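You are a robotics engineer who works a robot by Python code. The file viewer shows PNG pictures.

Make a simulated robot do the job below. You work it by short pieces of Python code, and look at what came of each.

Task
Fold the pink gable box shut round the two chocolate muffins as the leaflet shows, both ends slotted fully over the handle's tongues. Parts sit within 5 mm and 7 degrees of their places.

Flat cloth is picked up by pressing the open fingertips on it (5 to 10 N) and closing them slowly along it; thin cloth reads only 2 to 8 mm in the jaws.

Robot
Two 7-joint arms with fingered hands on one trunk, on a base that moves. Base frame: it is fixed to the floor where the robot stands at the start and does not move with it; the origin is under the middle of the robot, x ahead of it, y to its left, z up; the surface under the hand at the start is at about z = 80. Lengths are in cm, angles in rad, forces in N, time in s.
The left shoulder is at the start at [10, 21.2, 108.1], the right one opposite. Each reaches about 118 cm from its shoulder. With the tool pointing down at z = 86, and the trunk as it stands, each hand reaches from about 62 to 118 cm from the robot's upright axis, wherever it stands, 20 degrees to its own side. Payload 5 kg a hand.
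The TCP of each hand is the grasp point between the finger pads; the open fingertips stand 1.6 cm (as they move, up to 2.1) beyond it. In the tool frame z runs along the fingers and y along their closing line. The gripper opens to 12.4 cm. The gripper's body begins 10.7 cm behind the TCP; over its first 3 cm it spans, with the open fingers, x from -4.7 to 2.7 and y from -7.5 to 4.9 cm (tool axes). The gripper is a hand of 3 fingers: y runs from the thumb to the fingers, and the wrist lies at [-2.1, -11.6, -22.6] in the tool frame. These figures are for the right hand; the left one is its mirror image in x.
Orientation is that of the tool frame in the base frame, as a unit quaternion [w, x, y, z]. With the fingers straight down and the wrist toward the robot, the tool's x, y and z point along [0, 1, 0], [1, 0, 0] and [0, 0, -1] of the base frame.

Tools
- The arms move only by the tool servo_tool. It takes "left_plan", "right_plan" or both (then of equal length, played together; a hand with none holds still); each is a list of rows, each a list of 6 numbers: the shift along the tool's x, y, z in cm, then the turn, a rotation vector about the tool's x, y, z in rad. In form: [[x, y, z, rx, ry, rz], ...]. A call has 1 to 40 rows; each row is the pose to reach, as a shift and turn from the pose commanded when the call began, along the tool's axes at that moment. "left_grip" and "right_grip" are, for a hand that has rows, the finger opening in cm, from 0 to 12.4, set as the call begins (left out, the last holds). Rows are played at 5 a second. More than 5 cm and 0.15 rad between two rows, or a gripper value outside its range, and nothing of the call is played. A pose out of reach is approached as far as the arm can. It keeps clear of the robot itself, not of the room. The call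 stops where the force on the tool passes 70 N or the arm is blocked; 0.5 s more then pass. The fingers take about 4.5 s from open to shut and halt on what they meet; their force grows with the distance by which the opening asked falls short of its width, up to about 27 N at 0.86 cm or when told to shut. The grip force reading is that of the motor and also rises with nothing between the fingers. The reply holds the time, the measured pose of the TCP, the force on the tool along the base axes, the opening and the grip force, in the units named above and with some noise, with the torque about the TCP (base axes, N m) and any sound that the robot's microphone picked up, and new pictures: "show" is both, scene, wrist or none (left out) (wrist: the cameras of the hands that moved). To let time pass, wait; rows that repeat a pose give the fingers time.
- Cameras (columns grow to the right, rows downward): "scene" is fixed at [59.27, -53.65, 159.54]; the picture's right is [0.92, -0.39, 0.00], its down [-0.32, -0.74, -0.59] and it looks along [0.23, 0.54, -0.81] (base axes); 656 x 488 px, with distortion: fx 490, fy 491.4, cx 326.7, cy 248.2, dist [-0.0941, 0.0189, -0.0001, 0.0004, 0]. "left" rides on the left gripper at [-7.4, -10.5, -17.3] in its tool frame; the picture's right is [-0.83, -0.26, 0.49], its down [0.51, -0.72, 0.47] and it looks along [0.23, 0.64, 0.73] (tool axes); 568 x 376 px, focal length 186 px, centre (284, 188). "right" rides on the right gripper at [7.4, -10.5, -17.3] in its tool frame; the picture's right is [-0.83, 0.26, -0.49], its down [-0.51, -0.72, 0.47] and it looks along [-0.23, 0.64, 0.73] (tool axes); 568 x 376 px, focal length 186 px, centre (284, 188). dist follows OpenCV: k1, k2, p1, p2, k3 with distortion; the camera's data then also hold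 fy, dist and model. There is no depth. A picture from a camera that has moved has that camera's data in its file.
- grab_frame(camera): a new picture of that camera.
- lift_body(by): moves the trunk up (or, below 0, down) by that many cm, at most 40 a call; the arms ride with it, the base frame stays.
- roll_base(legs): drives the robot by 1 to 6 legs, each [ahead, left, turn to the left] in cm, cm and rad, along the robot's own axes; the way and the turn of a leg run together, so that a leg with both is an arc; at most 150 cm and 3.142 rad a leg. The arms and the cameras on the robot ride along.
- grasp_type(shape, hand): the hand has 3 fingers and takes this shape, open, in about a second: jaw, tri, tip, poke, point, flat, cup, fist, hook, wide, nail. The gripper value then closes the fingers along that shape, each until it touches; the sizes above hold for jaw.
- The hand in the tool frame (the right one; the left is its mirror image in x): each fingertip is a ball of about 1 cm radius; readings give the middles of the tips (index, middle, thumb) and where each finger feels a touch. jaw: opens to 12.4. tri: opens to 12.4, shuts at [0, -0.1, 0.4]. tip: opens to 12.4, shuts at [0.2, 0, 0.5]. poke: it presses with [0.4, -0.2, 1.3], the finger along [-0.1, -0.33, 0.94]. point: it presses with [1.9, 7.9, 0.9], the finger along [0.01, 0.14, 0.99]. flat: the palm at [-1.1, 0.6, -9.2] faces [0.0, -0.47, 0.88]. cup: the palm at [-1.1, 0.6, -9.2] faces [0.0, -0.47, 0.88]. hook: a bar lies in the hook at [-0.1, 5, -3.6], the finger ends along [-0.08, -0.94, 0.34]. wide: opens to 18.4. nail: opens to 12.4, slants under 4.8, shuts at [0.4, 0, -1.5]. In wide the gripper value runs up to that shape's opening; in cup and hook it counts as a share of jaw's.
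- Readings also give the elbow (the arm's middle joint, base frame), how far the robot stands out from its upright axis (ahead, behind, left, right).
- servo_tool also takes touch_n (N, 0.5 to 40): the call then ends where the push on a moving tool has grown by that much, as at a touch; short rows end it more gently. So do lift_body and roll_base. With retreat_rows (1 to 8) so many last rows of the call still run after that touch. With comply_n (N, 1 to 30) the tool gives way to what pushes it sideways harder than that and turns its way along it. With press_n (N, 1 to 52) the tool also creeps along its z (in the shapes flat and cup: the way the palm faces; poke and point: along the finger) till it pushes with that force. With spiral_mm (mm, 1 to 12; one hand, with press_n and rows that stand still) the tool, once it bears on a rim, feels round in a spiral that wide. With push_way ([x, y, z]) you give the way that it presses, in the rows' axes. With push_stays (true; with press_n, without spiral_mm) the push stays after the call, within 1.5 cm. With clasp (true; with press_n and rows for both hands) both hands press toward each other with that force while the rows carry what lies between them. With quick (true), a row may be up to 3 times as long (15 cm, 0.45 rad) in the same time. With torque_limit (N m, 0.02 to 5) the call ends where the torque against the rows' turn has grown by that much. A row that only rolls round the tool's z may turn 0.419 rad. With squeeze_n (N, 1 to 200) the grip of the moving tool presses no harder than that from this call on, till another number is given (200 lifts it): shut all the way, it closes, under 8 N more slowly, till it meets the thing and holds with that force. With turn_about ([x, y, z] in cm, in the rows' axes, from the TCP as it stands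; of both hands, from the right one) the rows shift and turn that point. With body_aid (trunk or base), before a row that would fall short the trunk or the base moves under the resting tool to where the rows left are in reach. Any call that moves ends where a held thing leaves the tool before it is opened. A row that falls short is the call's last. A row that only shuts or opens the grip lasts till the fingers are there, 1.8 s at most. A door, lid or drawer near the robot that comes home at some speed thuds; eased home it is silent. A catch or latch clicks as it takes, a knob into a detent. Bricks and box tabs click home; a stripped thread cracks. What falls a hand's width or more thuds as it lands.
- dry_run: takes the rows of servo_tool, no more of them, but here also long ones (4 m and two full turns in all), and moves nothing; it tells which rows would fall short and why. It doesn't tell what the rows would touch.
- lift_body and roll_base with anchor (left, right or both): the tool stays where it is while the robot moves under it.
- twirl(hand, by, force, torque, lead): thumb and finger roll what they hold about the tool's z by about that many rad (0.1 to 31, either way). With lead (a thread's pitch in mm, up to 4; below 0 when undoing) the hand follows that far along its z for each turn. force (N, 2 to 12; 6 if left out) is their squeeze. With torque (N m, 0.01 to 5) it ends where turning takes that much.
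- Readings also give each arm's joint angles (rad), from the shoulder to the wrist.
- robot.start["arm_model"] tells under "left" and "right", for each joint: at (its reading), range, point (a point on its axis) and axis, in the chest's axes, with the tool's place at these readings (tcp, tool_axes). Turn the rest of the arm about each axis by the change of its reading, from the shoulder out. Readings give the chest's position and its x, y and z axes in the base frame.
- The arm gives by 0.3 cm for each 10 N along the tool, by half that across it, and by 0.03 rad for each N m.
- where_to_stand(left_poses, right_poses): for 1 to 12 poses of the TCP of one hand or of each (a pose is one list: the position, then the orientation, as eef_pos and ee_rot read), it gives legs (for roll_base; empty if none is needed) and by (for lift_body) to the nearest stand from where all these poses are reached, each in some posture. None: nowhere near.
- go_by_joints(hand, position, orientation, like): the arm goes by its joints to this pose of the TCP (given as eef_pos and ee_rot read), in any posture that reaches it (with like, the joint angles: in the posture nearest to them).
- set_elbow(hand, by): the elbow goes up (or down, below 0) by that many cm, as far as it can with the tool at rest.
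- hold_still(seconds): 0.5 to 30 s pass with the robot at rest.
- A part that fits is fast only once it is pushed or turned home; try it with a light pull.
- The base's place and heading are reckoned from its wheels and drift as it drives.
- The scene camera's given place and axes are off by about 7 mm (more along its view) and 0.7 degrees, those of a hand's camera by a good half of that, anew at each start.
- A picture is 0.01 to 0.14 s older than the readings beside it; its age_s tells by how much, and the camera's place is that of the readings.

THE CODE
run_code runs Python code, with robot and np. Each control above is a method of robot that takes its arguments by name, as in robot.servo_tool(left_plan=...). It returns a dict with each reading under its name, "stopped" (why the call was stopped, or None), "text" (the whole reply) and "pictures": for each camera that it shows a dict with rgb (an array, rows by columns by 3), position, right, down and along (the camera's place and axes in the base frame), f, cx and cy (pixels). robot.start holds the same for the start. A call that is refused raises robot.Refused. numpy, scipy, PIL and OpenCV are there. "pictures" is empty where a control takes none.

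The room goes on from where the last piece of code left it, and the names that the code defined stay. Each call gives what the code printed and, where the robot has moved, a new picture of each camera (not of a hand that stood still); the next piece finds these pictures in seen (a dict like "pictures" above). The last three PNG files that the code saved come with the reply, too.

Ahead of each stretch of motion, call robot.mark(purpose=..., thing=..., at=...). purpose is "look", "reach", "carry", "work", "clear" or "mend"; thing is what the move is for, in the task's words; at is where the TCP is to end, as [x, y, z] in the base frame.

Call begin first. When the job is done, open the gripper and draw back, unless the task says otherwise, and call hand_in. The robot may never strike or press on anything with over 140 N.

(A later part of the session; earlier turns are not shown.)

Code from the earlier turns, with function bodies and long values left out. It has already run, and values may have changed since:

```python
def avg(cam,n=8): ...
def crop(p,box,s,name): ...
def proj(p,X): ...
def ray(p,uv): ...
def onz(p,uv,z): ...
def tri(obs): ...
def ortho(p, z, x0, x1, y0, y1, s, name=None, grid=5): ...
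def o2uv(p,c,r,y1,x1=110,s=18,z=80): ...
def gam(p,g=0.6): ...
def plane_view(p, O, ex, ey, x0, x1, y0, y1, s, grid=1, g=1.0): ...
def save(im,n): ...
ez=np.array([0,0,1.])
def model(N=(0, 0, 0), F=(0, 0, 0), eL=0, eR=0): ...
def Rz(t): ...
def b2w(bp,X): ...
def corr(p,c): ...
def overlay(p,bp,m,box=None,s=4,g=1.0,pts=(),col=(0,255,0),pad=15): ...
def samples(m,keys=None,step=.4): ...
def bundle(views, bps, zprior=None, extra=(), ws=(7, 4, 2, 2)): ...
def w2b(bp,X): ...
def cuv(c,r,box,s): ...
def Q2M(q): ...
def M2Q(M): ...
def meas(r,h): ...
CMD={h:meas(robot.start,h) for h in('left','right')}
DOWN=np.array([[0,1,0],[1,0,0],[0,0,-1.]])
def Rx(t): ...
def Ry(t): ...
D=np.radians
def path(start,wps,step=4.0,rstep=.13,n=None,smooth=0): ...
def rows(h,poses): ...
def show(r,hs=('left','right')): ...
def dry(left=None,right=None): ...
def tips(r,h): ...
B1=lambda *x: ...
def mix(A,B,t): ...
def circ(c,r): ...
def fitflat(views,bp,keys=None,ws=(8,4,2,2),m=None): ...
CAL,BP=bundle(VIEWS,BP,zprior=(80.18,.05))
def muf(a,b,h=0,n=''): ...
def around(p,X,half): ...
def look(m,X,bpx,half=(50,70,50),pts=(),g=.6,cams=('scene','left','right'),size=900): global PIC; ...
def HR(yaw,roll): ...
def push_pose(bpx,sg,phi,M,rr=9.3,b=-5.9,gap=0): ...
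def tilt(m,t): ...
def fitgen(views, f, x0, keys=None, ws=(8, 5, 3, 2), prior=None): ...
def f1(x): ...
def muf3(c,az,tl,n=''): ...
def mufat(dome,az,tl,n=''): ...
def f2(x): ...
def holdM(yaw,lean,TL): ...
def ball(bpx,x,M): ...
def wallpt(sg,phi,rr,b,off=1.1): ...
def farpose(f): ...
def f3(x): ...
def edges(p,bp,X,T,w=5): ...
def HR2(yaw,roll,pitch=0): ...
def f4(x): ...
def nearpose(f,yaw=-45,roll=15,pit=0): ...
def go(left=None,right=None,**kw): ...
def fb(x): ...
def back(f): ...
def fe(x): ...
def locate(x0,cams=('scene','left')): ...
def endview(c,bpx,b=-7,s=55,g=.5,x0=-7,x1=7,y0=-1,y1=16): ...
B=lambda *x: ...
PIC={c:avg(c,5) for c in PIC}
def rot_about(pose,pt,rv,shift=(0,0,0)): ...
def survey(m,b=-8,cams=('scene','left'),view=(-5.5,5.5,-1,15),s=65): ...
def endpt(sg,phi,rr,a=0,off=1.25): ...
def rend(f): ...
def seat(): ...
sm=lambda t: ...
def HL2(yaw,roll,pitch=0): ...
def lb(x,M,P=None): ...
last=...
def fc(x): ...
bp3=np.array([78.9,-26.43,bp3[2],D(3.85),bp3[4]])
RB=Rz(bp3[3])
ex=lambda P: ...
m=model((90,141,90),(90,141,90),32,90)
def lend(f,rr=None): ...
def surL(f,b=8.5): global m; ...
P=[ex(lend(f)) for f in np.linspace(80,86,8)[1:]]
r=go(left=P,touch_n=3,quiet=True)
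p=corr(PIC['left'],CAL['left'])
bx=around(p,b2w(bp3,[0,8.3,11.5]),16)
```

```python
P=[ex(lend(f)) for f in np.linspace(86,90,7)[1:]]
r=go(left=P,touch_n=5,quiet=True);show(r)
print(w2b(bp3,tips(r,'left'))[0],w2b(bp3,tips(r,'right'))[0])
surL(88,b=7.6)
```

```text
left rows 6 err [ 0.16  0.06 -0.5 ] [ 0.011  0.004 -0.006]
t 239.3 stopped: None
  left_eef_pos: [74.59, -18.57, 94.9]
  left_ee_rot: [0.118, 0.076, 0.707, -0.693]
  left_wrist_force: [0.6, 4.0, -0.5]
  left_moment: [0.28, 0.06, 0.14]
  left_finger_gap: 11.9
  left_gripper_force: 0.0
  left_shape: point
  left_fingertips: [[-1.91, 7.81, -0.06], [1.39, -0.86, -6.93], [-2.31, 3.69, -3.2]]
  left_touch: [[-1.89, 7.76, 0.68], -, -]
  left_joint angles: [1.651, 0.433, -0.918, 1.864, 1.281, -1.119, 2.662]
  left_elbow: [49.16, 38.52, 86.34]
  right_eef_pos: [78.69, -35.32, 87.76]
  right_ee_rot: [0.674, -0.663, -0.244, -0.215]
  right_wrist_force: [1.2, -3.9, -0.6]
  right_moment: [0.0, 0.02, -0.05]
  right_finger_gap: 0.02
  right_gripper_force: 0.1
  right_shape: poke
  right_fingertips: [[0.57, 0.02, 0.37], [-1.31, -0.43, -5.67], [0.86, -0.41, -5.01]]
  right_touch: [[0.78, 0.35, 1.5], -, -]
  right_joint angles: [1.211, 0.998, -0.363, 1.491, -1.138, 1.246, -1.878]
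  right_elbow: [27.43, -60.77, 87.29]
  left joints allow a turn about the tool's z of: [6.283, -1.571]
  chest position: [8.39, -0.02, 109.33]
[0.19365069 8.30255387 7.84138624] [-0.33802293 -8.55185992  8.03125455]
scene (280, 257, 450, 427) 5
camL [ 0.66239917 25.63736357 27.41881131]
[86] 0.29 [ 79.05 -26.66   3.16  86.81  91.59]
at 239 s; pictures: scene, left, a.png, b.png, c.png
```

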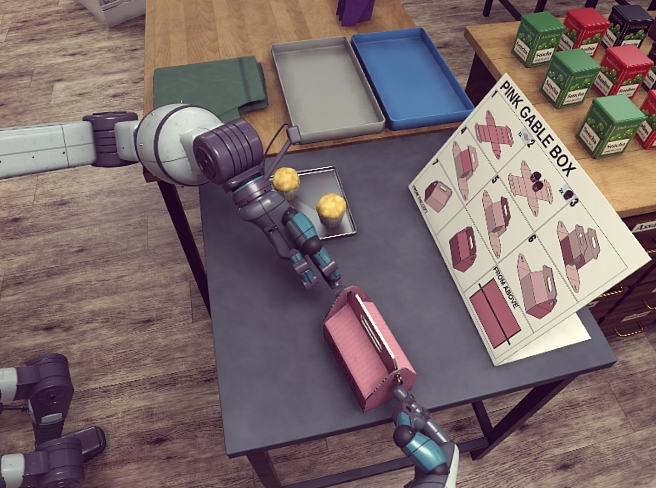

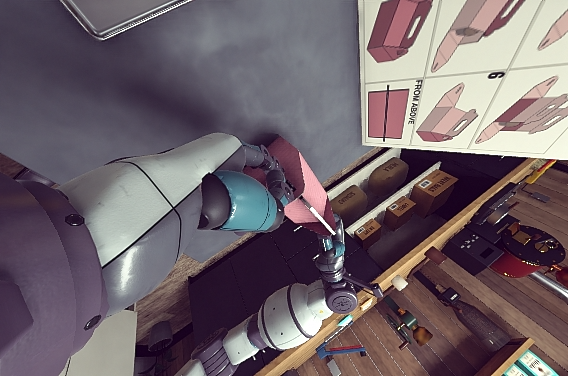

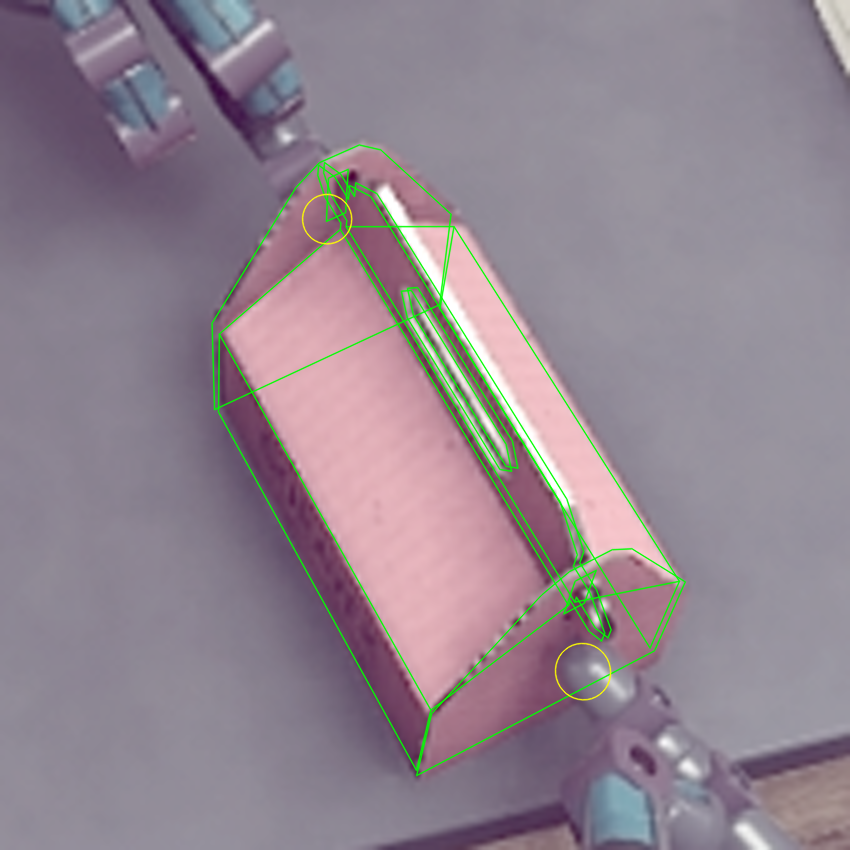

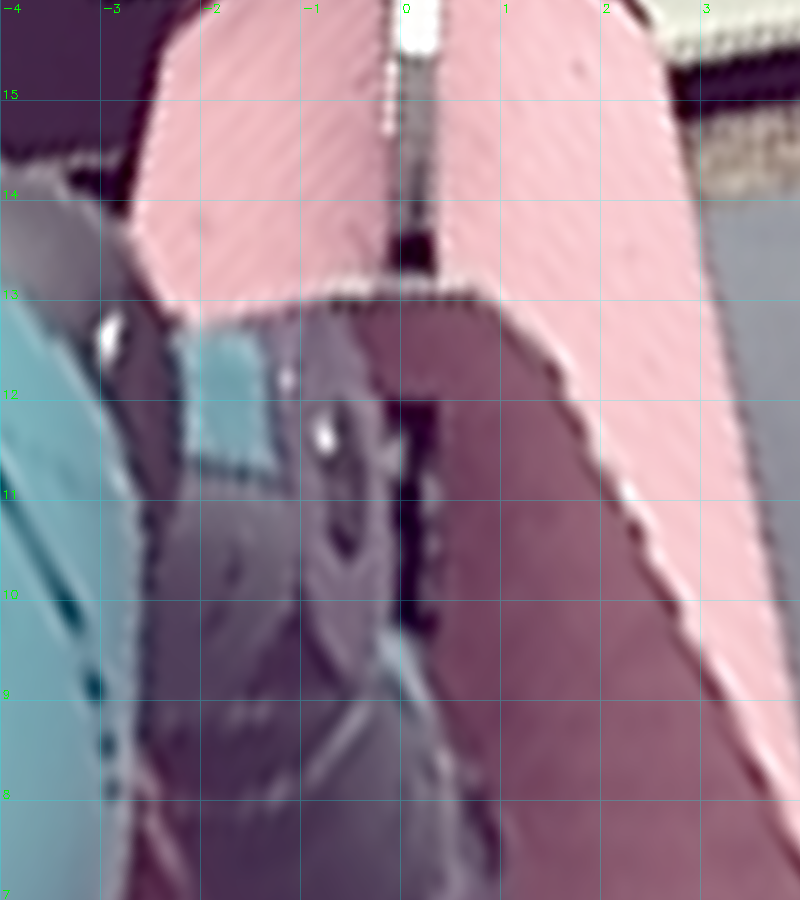

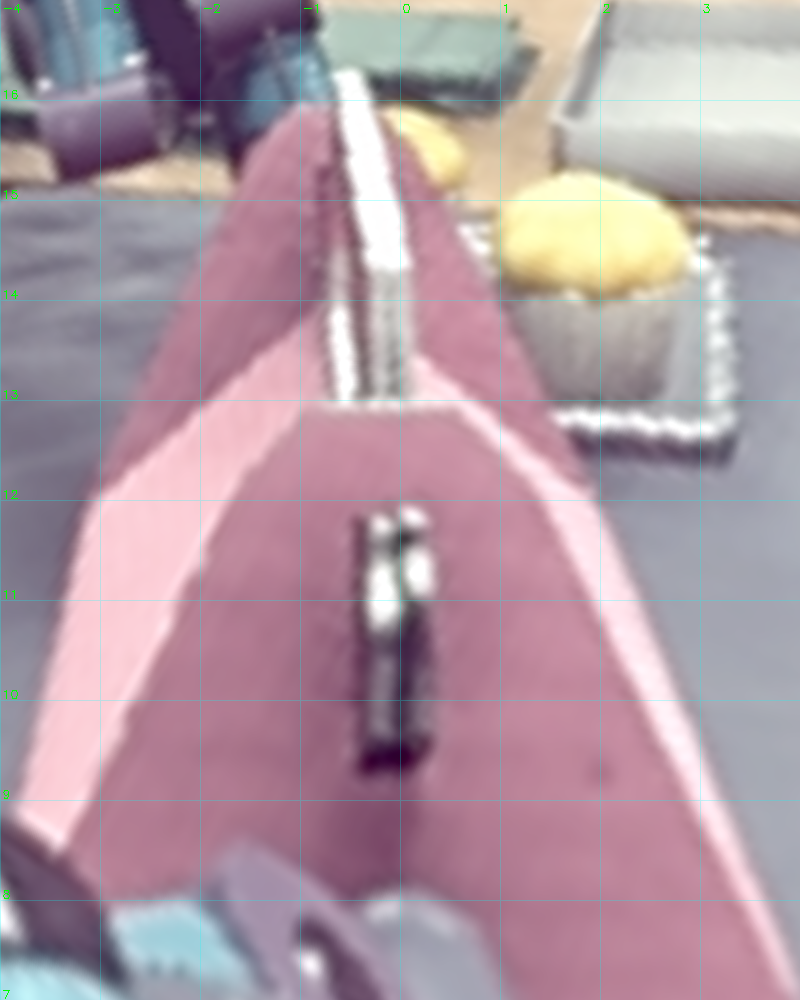

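```python
p0,M0=CMD['left']
P=[(p0+RB@np.array([-.1,-.9,.1])*t,M0) for t in np.linspace(0,1,10)[1:]]
r=go(left=P,touch_n=4.5,quiet=True);show(r)
print(w2b(bp3,tips(r,'left'))[0],w2b(bp3,tips(r,'right'))[0])
x=surL(90,b=7.1)
```

```text
left rows 9 err [ 0.1   0.17 -0.31] [0.014 0.007 0.003]
t 241.6 stopped: None
  left_eef_pos: [74.49, -19.37, 95.19]
  left_ee_rot: [0.12, 0.072, 0.709, -0.692]
  left_wrist_force: [0.1, 6.9, -0.8]
  left_moment: [0.45, 0.05, 0.25]
  left_finger_gap: 0.01
  left_gripper_force: 0.0
  left_shape: point
  left_fingertips: [[-1.91, 7.81, -0.06], [1.39, -0.86, -6.93], [-2.31, 3.69, -3.2]]
  left_touch: [[-1.82, 7.73, 0.62], -, -]
  left_joint angles: [1.656, 0.419, -0.923, 1.862, 1.267, -1.126, 2.677]
  left_elbow: [49.42, 38.07, 86.65]
  right_eef_pos: [78.93, -35.53, 87.74]
  right_ee_rot: [0.674, -0.663, -0.244, -0.216]
  right_wrist_force: [-0.7, -7.0, -1.0]
  right_moment: [0.07, 0.0, 0.0]
  right_finger_gap: 0.02
  right_gripper_force: 0.0
  right_shape: poke
  right_fingertips: [[0.75, -0.98, -0.04], [-1.31, -0.43, -5.67], [0.81, -0.4, -4.98]]
  right_touch: [[1.14, -0.9, 1.01], -, -]
  right_joint angles: [1.21, 0.998, -0.361, 1.487, -1.136, 1.246, -1.88]
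  right_elbow: [27.43, -60.77, 87.29]
  left joints allow a turn about the tool's z of: [6.283, -1.571]
  the left forearm leant on something, up to 7 N
  chest position: [8.33, -0.01, 109.34]
[0.01791203 7.56373143 8.12244892] [-0.59772839 -9.1821277   8.91598384]
scene (280, 257, 450, 427) 5
camL [ 0.37143711 24.92051158 27.62047031]
[85] 0.57 [ 78.93 -27.81   3.65  82.32 107.48]
at 242 s; pictures: scene, left, a.png, b.png, c.png
```

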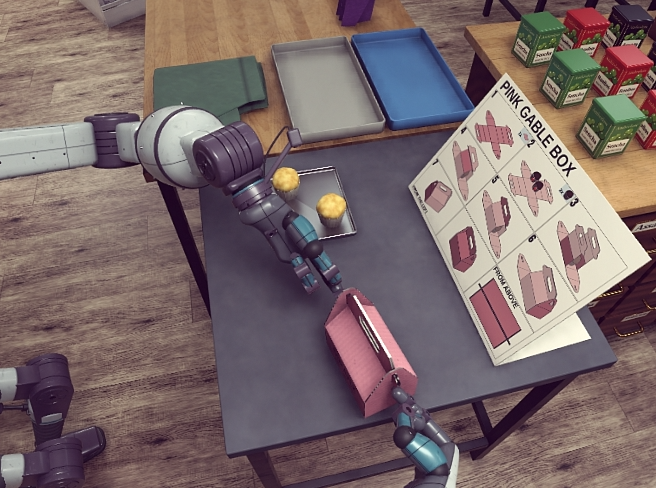

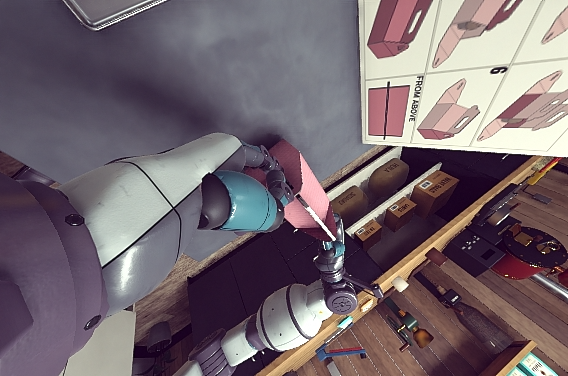

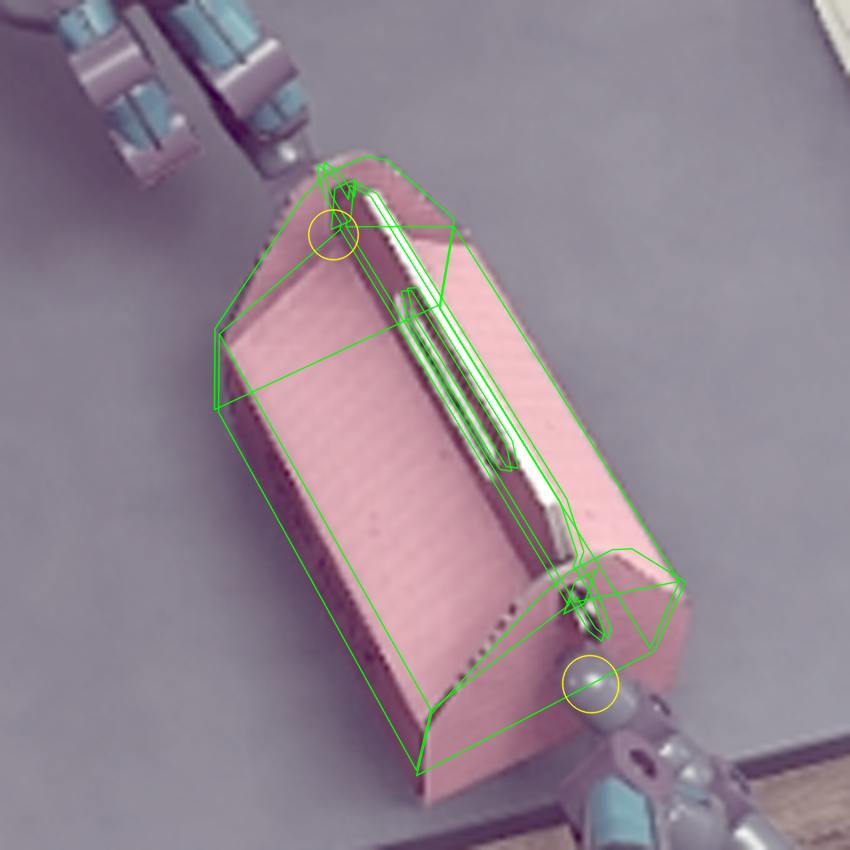

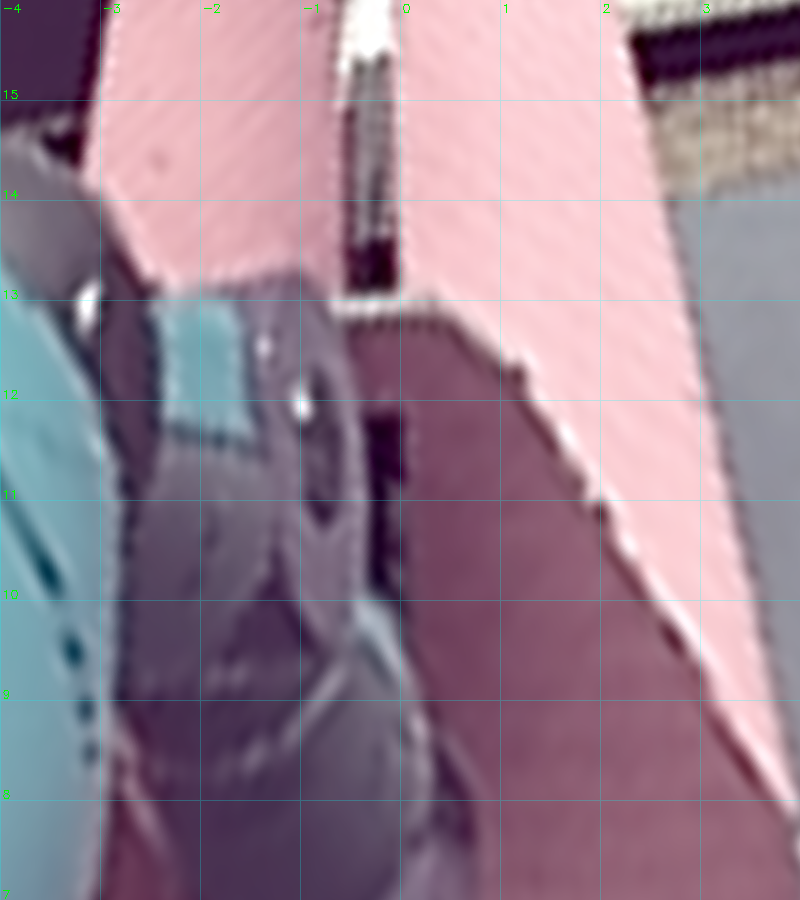

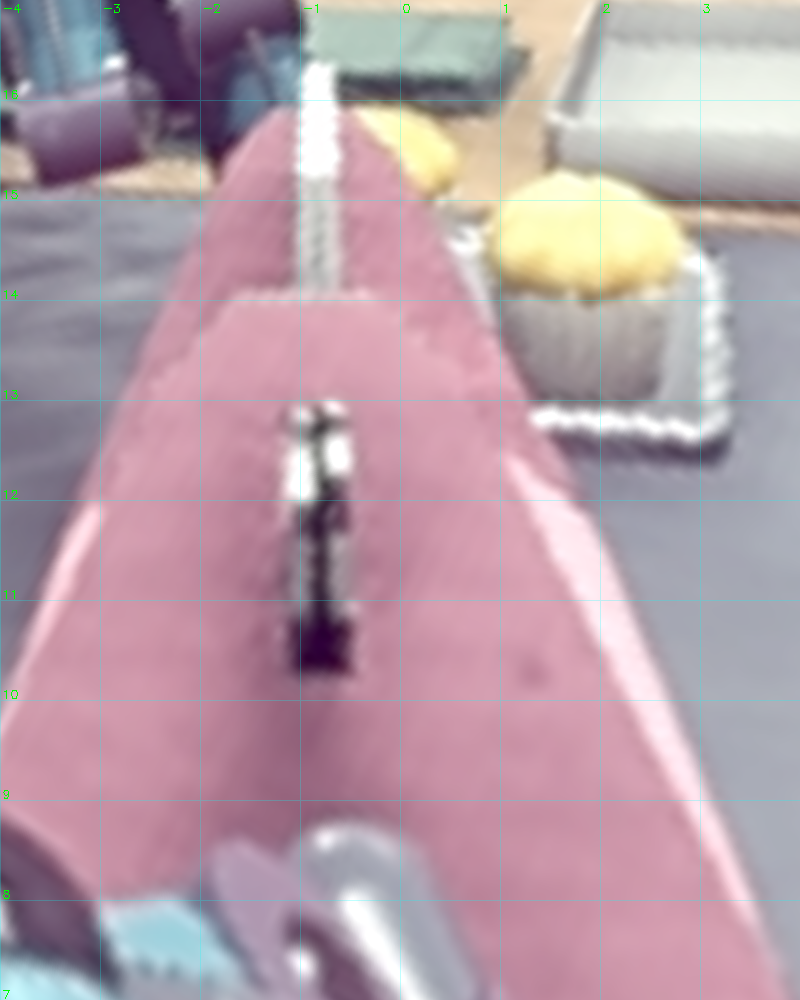

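```python
PIC['left']=avg('left',30);PIC['scene']=avg('scene',30);PIC['right']=avg('right',20)
PICstuck=dict(PIC)
p=corr(PIC['scene'],CAL['scene']);bx=around(p,b2w(bp3,[0,7,10.5]),20);save(overlay(p,bp3,{},bx,22,.7,()),'a.png')
el=np.array(last['left_elbow']);pm,Mm=meas(last,'left');wr=pm+Mm@np.array([2.1,-11.6,-22.6]);print(el,wr,proj(p,el),proj(p,wr))
save(overlay(p,bp3,{},(0,40,260,240),4,.7,[(el+(wr-el)*t,5) for t in(0,.25,.5,.75,1)]),'b.png')
pr=corr(PIC['right'],CAL['right'])
save(plane_view(pr,[0,30,0],[1,0,0],ez,30,100,65,115,15,5,.6),'c.png')
for z in(80,83,86): print(z,onz(p,[144,174],z),onz(p,[147,5],z),onz(p,[400,127],z))
```

```text
[49.42 38.07 86.65] [ 67.77305253   2.65449874 106.12316386] [113.96672284 137.29885955] [227.41061037 152.81909264]
80 [52.92872416 31.60158234 80.        ] [ 66.95104246 105.35608612  80.        ] [112.21181007  23.2578198   80.        ]
83 [53.19021136 28.35114933 83.        ] [66.67178972 99.26147247 83.        ] [110.18717513  20.32914568  83.        ]
86 [53.45169857 25.10071631 86.        ] [66.39253699 93.16685883 86.        ] [108.16254019  17.40047156  86.        ]
at 242 s; pictures: a.png, b.png, c.png
```

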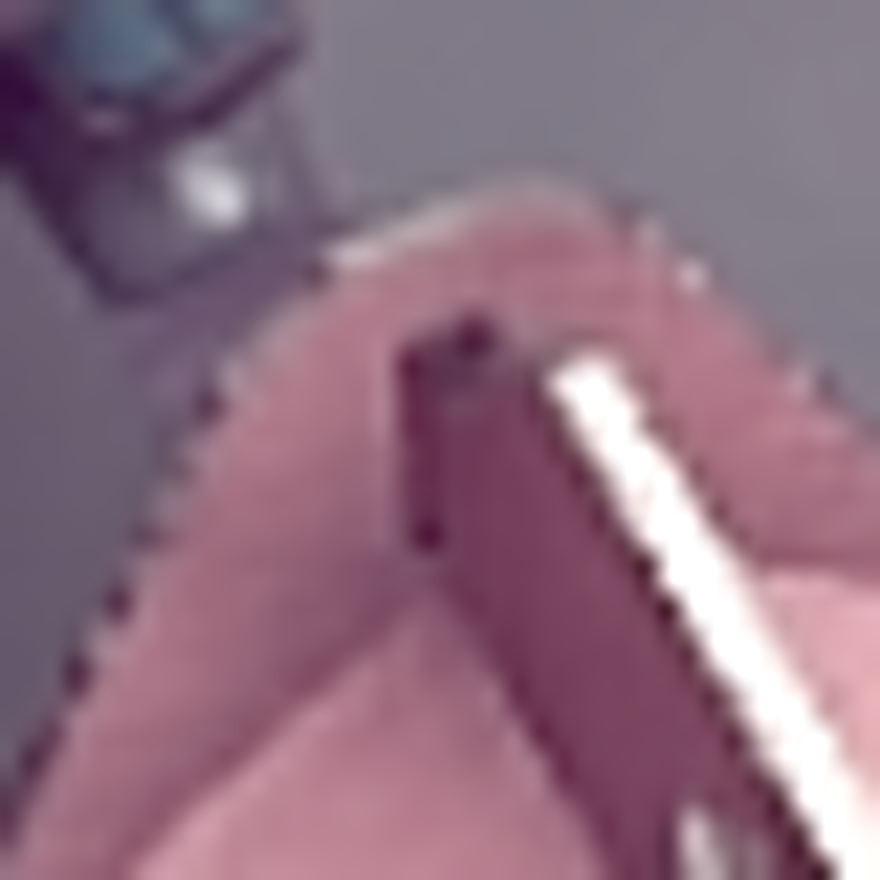

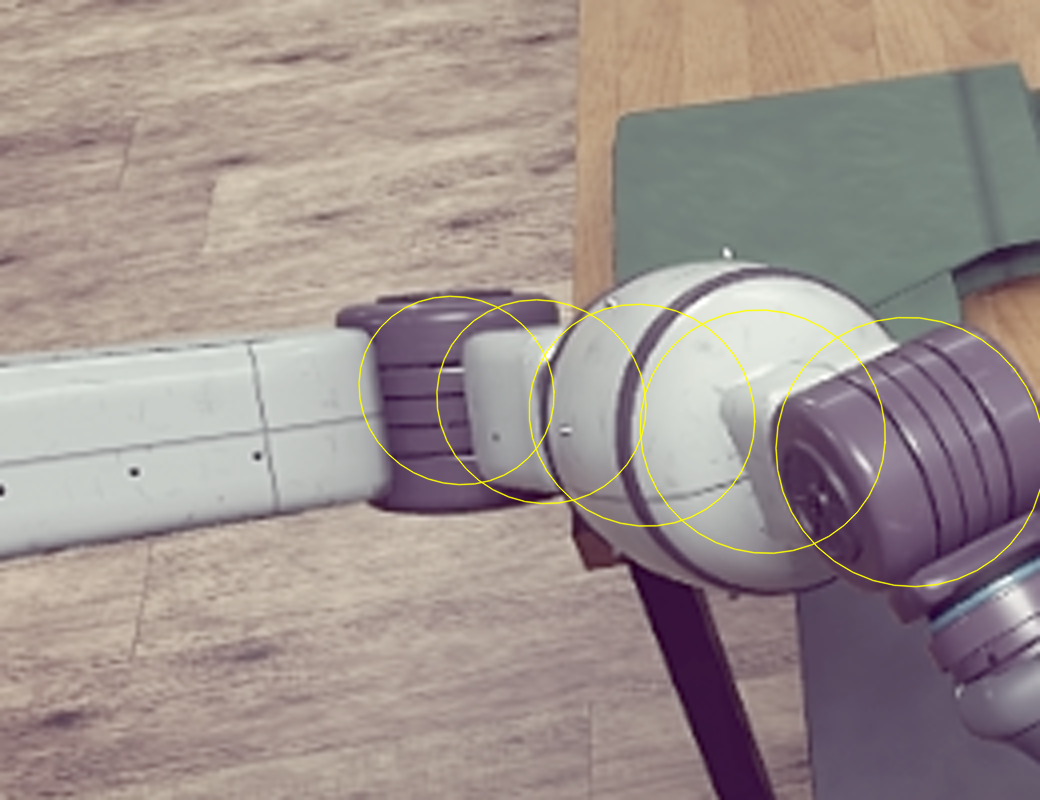

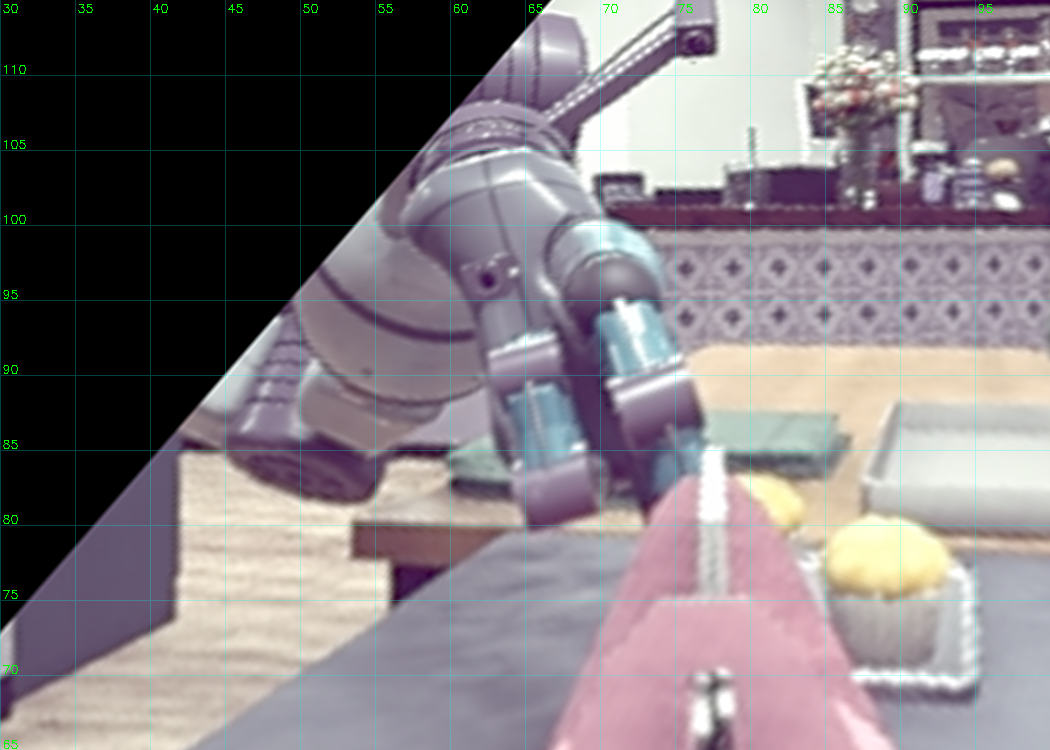

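```python
p0,M0=CMD['left']
robot.mark(purpose='mend',thing='pink gable box',at=list(p0+RB@np.array([.1,1.6,-.1])))
P=[(p0+RB@np.array([.1,1.6,-.1])*t,M0) for t in np.linspace(0,1,13)[1:]]
r=go(left=P,quiet=True);show(r)
print(w2b(bp3,tips(r,'left'))[0],w2b(bp3,tips(r,'right'))[0])
x=surL(87,b=7.6)
```

```text
left rows 12 err [-0.08 -0.19 -0.18] [ 0.     0.005 -0.009]
t 244.7 stopped: None
  left_eef_pos: [74.3, -18.12, 95.22]
  left_ee_rot: [0.117, 0.076, 0.703, -0.697]
  left_wrist_force: [0.3, -0.8, 0.4]
  left_moment: [0.0, -0.02, 0.01]
  left_finger_gap: 0.01
  left_gripper_force: 0.0
  left_shape: point
  left_fingertips: [[-1.93, 7.72, 0.02], [1.39, -0.86, -6.93], [-2.31, 3.69, -3.2]]
  left_joint angles: [1.648, 0.447, -0.916, 1.874, 1.297, -1.108, 2.651]
  left_elbow: [48.91, 39.48, 86.61]
  right_eef_pos: [78.79, -35.29, 87.79]
  right_ee_rot: [0.674, -0.663, -0.244, -0.215]
  right_wrist_force: [0.1, -0.6, 0.7]
  right_moment: [0.02, -0.02, -0.03]
  right_finger_gap: 0.02
  right_gripper_force: 0.1
  right_shape: poke
  right_fingertips: [[0.48, -0.05, 0.31], [-1.31, -0.43, -5.67], [0.83, -0.52, -4.82]]
  right_touch: [[0.76, 0.51, 1.4], -, -]
  right_joint angles: [1.211, 0.997, -0.363, 1.492, -1.138, 1.246, -1.878]
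  right_elbow: [27.43, -60.77, 87.29]
  left joints allow a turn about the tool's z of: [6.283, -1.571]
  the left forearm leant on something, up to 7 N
  chest position: [8.38, -0.02, 109.31]
[-0.08555546  8.60464878  8.24799673] [-0.35170861 -8.58618391  8.06131903]
scene (280, 257, 450, 427) 5
camL [ 0.41083882 26.23072597 27.52698635]
[87] 0.32 [ 78.83 -26.63   3.49  86.74  91.65]
at 245 s; pictures: scene, left, a.png, b.png, c.png
```

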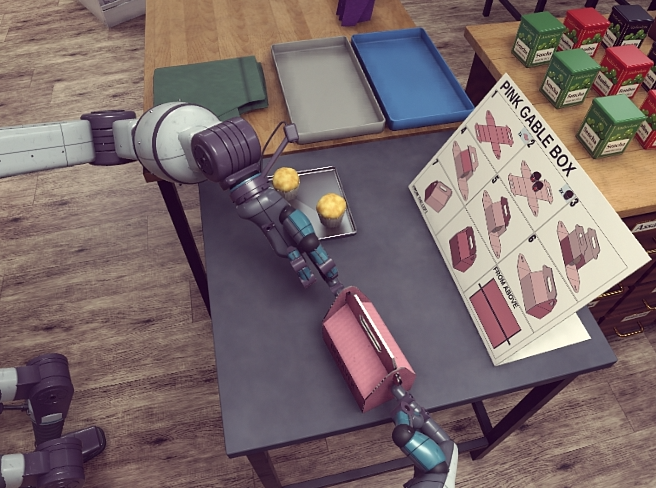

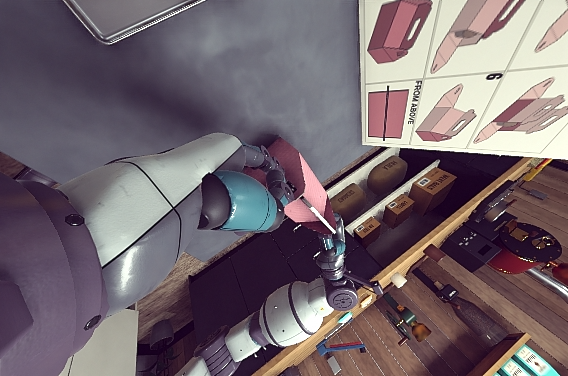

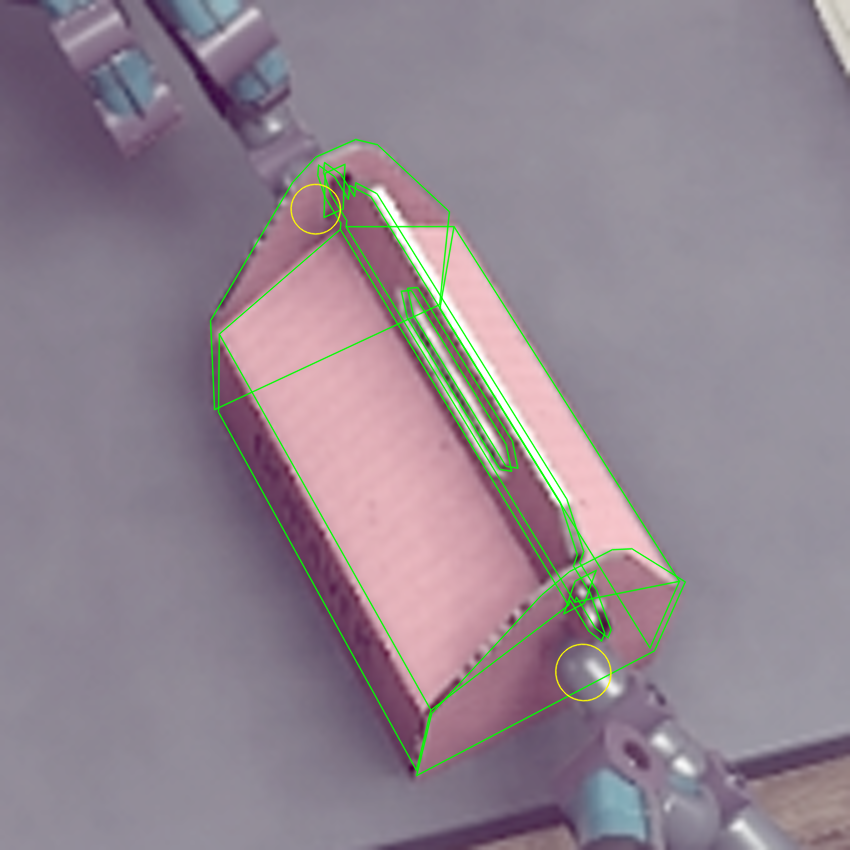

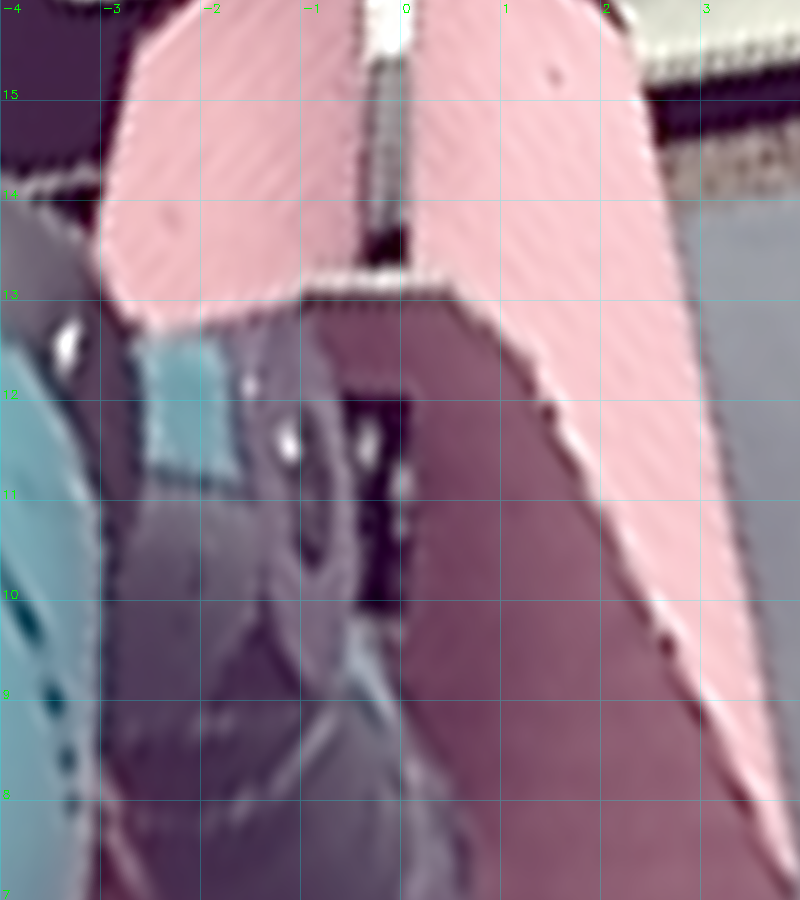

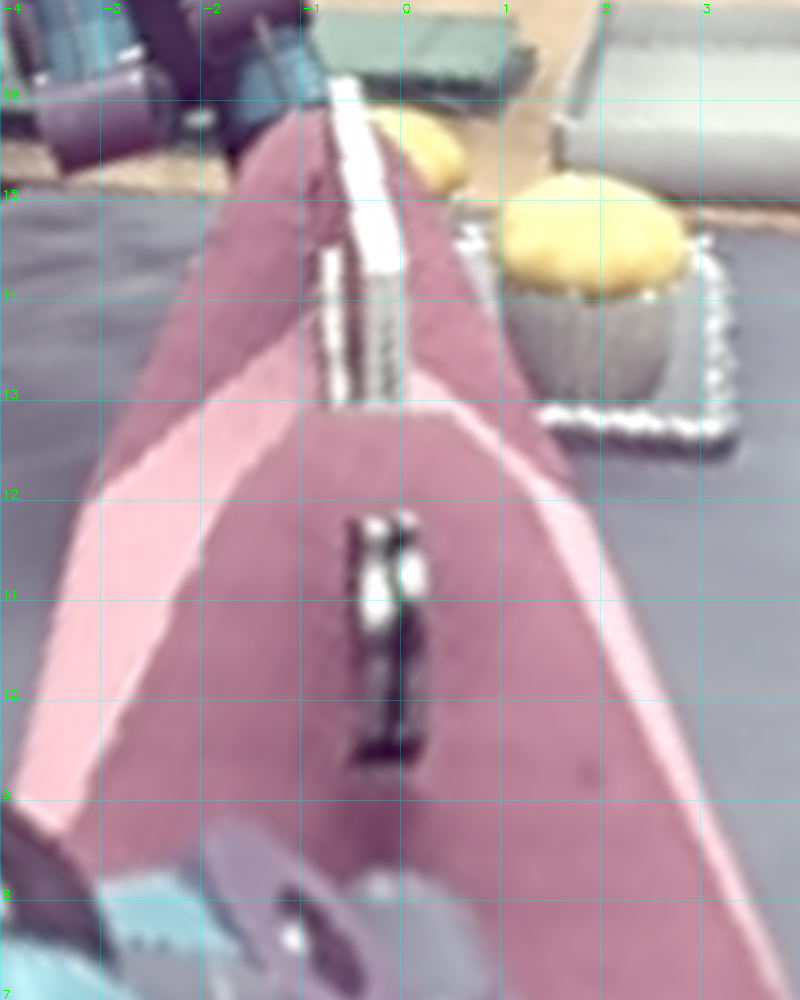

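```python
bp3=np.array([78.83,-26.62,bp3[2],D(3.8),bp3[4]]);RB=Rz(bp3[3])
MH=RB@Ry(D(-2))@DOWN;print(MH.round(3))
pH=b2w(bp3,[0,-.5,13.62])
p0,M0=CMD['right'];l0=CMD['left']
w=[(p0+RB@np.array([0,-2.5,.3]),M0,1.3),(p0+RB@np.array([0,-4,5]),mix(M0,MH,.2)),(b2w(bp3,[0,-10,18]),mix(M0,MH,.55)),(pH+RB@np.array([0,-2,6]),MH)]
PR=path(CMD['right'],w,step=3,rstep=.14,smooth=1)
dry(right=PR+[(pH,MH)])
robot.mark(purpose='mend',thing='left end of the gable box',at=list(l0[0]+RB@np.array([0,.8,0])))
r=go(left=path(l0,[(l0[0]+RB@np.array([0,.8,0]),l0[1])],n=2),right=PR[:2],quiet=True)
r=robot.set_elbow(hand='left',by=10);last=r;show(r,['left'])
print(w2b(bp3,tips(r,'left'))[0],meas(r,'left')[0]-CMD['left'][0])
```

```text
[[-0.066  0.997  0.035]
 [ 0.998  0.066  0.002]
 [ 0.     0.035 -0.999]]
every row is in reach
right fingertips at the last pose, as now bent (base frame): [[78.9, -26.5, 93.3], [78.4, -28.4, 99.1], [78.2, -26.3, 98.4]]
left rows 2 err [ 0.14 -0.09 -0.32] [ 0.     0.004 -0.007]
right rows 2 err [ 0.03 -0.   -0.18] [ 0.004  0.003 -0.003]
t 247.1 stopped: None
  left_eef_pos: [74.5, -17.24, 95.04]
  left_ee_rot: [0.119, 0.076, 0.703, -0.697]
  left_wrist_force: [0.7, -0.3, 0.1]
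  left_moment: [-0.03, 0.01, 0.0]
  left_finger_gap: 0.01
  left_gripper_force: 0.0
  left_shape: point
  left_fingertips: [[-1.93, 7.72, 0.02], [1.39, -0.86, -6.93], [-2.31, 3.69, -3.2]]
  left_joint angles: [1.895, 0.581, -1.244, 1.88, 1.449, -0.84, 2.704]
  left_elbow: [50.22, 44.54, 96.61]
  chest position: [8.42, -0.01, 109.52]
[0.26892813 9.66877921 8.07795509] [ 0.17436112 -0.10340535 -0.35993252]
at 247 s; pictures: scene, right, left
```

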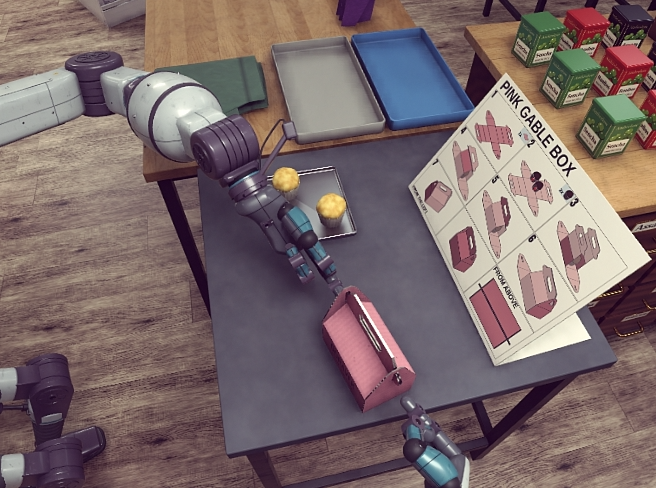

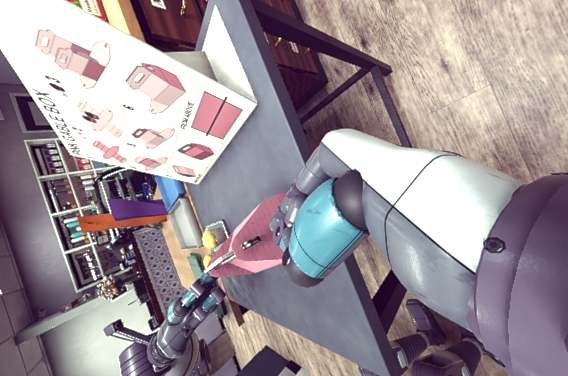

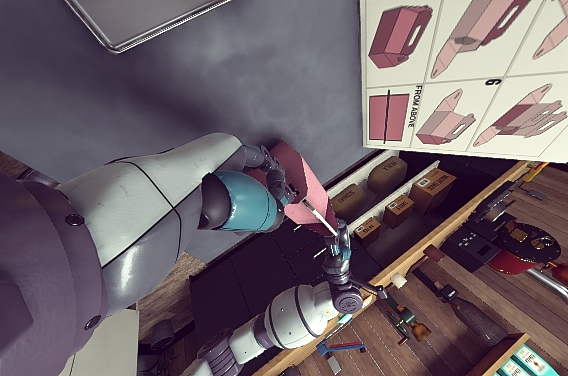

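```python
robot.mark(purpose='reach',thing='handle of the gable box',at=list(pH))
print(len(PR));k=7
r=go(right=PR[2:k],quiet=True)
assert not r['stopped']
r=robot.grasp_type(shape='jaw',hand='right');last=r
P=PR[k:]+path(PR[-1],[(pH+RB@np.array([0,0,3.2]),MH)],step=1.2)
r=go(right=P,right_grip=2.5,quiet=True);show(r,['right'])
print(w2b(bp3,tips(r,'right')))
PIC={c:avg(c,16) for c in('scene','left','right')}
pr=corr(PIC['right'],CAL['right']);print(w2b(bp3,pr['position']))
def side(name='a.png',x0=-11,x1=-3,y0=7,y1=15,s=100): save(plane_view(corr(PIC['right'],CAL['right']),b2w(bp3,[-.3,0,0]),-RB[:,1],ez,x0,x1,y0,y1,s,1,.7),name)
side();side('b.png',-11,11,2,16,45)
save(endview('left',bp3,b=0,s=80,g=.7,x0=-5,x1=5,y0=8,y1=20),'c.png')
```

```text
15
right rows 5 err [ 0.13  0.1  -0.19] [ 0.004  0.003 -0.002]
right rows 11 err [0.16 0.15 0.09] [0.007 0.001 0.   ]
t 252.2 stopped: None
  right_eef_pos: [79.02, -26.97, 96.94]
  right_ee_rot: [0.009, 0.683, 0.73, 0.015]
  right_wrist_force: [-0.1, 0.8, -0.6]
  right_moment: [0.03, 0.0, -0.02]
  right_finger_gap: 2.61
  right_gripper_force: 0.1
  right_shape: jaw
  right_fingertips: [[0.88, 2.16, 0.5], [-1.5, 2.17, 0.54], [0.02, -2.21, 0.29]]
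  right_joint angles: [1.791, 0.927, -0.792, 1.927, -2.136, 1.553, -2.443]
  right_elbow: [39.13, -57.93, 98.25]
  right joints allow a turn about the tool's z of: [5.585, -0.524]
  chest position: [8.4, -0.02, 109.52]
[[ 2.35702456  0.52530371 16.51126939]
 [ 2.36918779 -1.86964735 16.45377   ]
 [-2.04548388 -0.34199083 16.56569244]]
[-10.53278187   6.45208654  33.65383203]
at 252 s; pictures: scene, right, a.png, b.png, c.png
```

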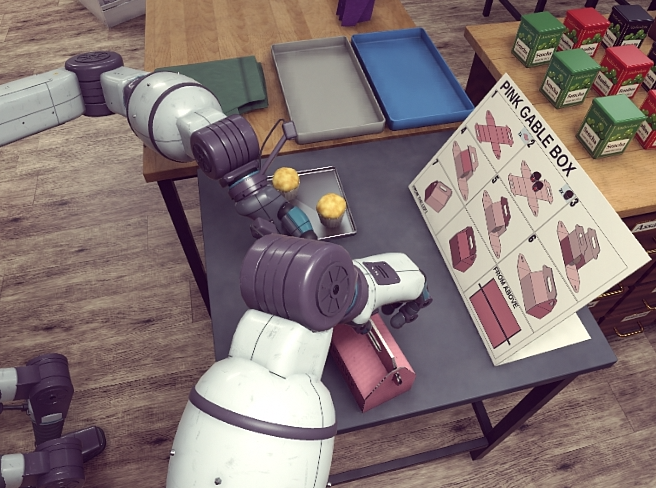

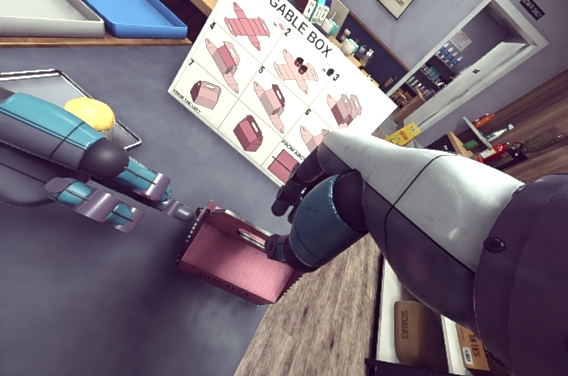

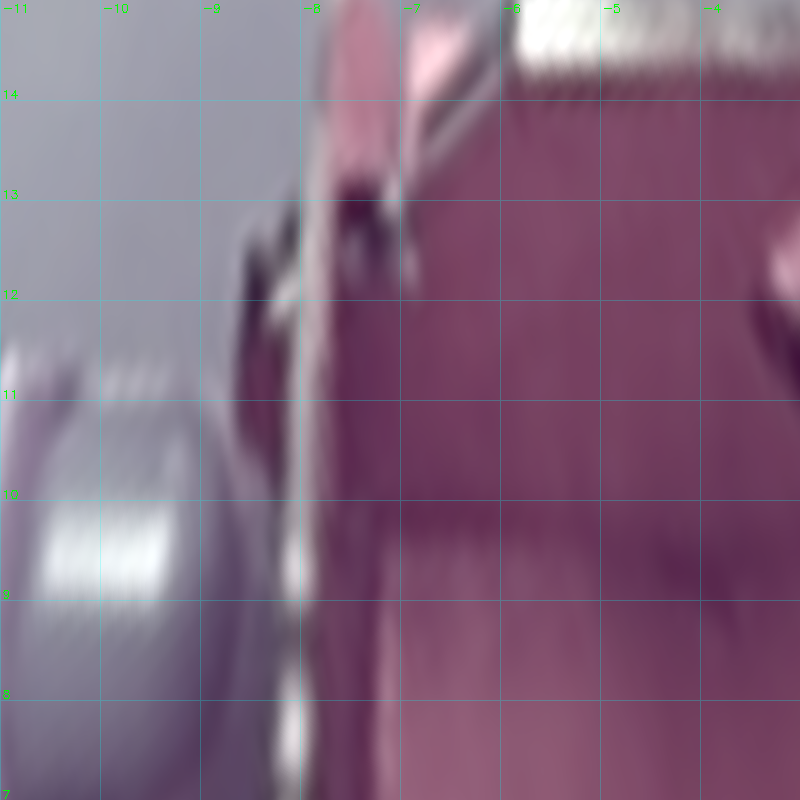

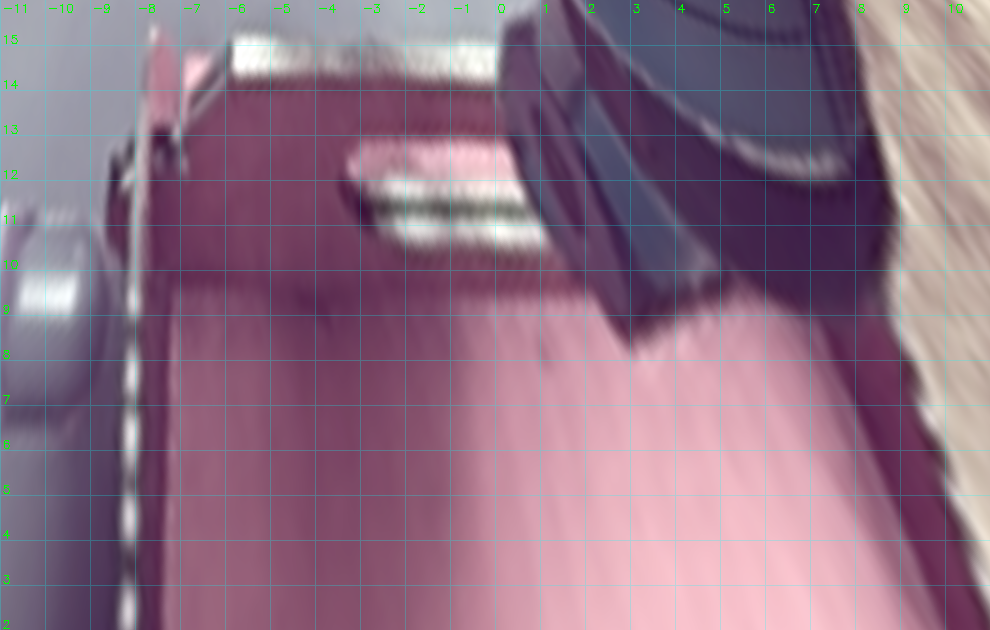

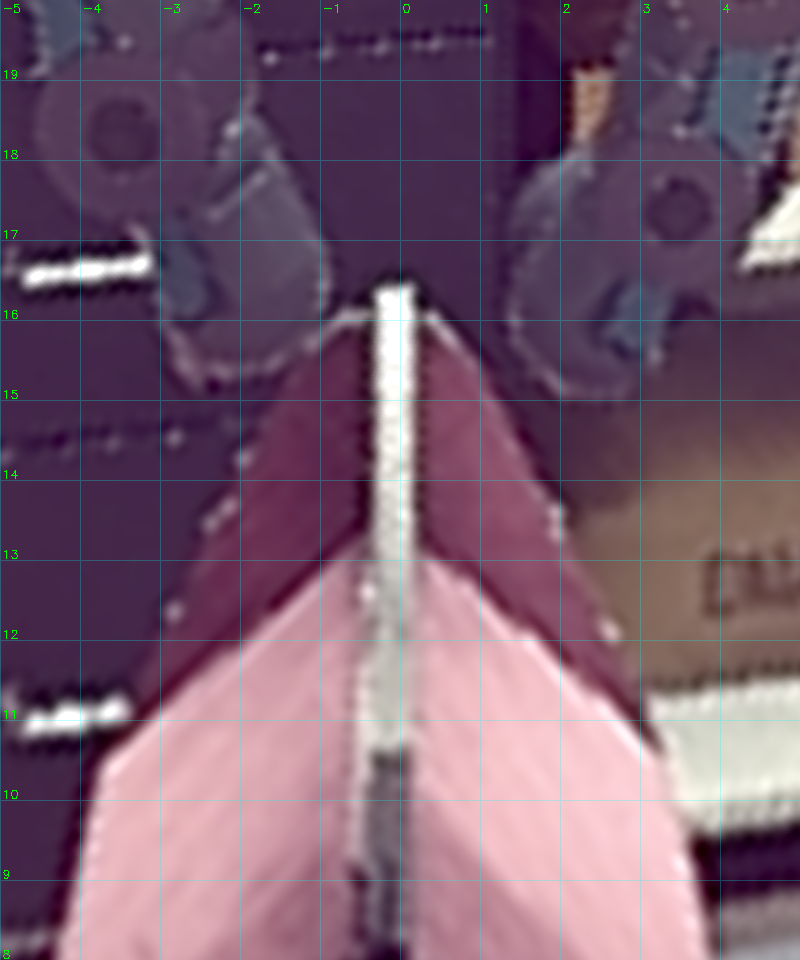

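```python
p0,M0=CMD['right'];pH=p0+RB@np.array([-.27,0,-3.3])
P=path(CMD['right'],[(p0+RB@np.array([-.27,0,-1.2]),M0),(pH,M0)],step=.8)
r=go(right=P,right_grip=1.4,quiet=True)
print(w2b(bp3,tips(r,'right')),r.get('right_touch'),r['right_finger_gap'])
PIC={c:avg(c,12) for c in('scene','left','right')}
save(endview('left',bp3,b=0,s=100,g=.7,x0=-4,x1=4,y0=9,y1=17),'c.png')
```

```text
right rows 5 err [ 0.1   0.   -0.26] [ 0.007 -0.002  0.   ]
[[ 1.50246741  0.42666165 12.84529369]
 [ 1.52522877 -2.07892617 12.77756486]
 [-1.91080723 -0.52031405 12.82271884]] None 1.27
at 254 s; pictures: scene, right, c.png
```

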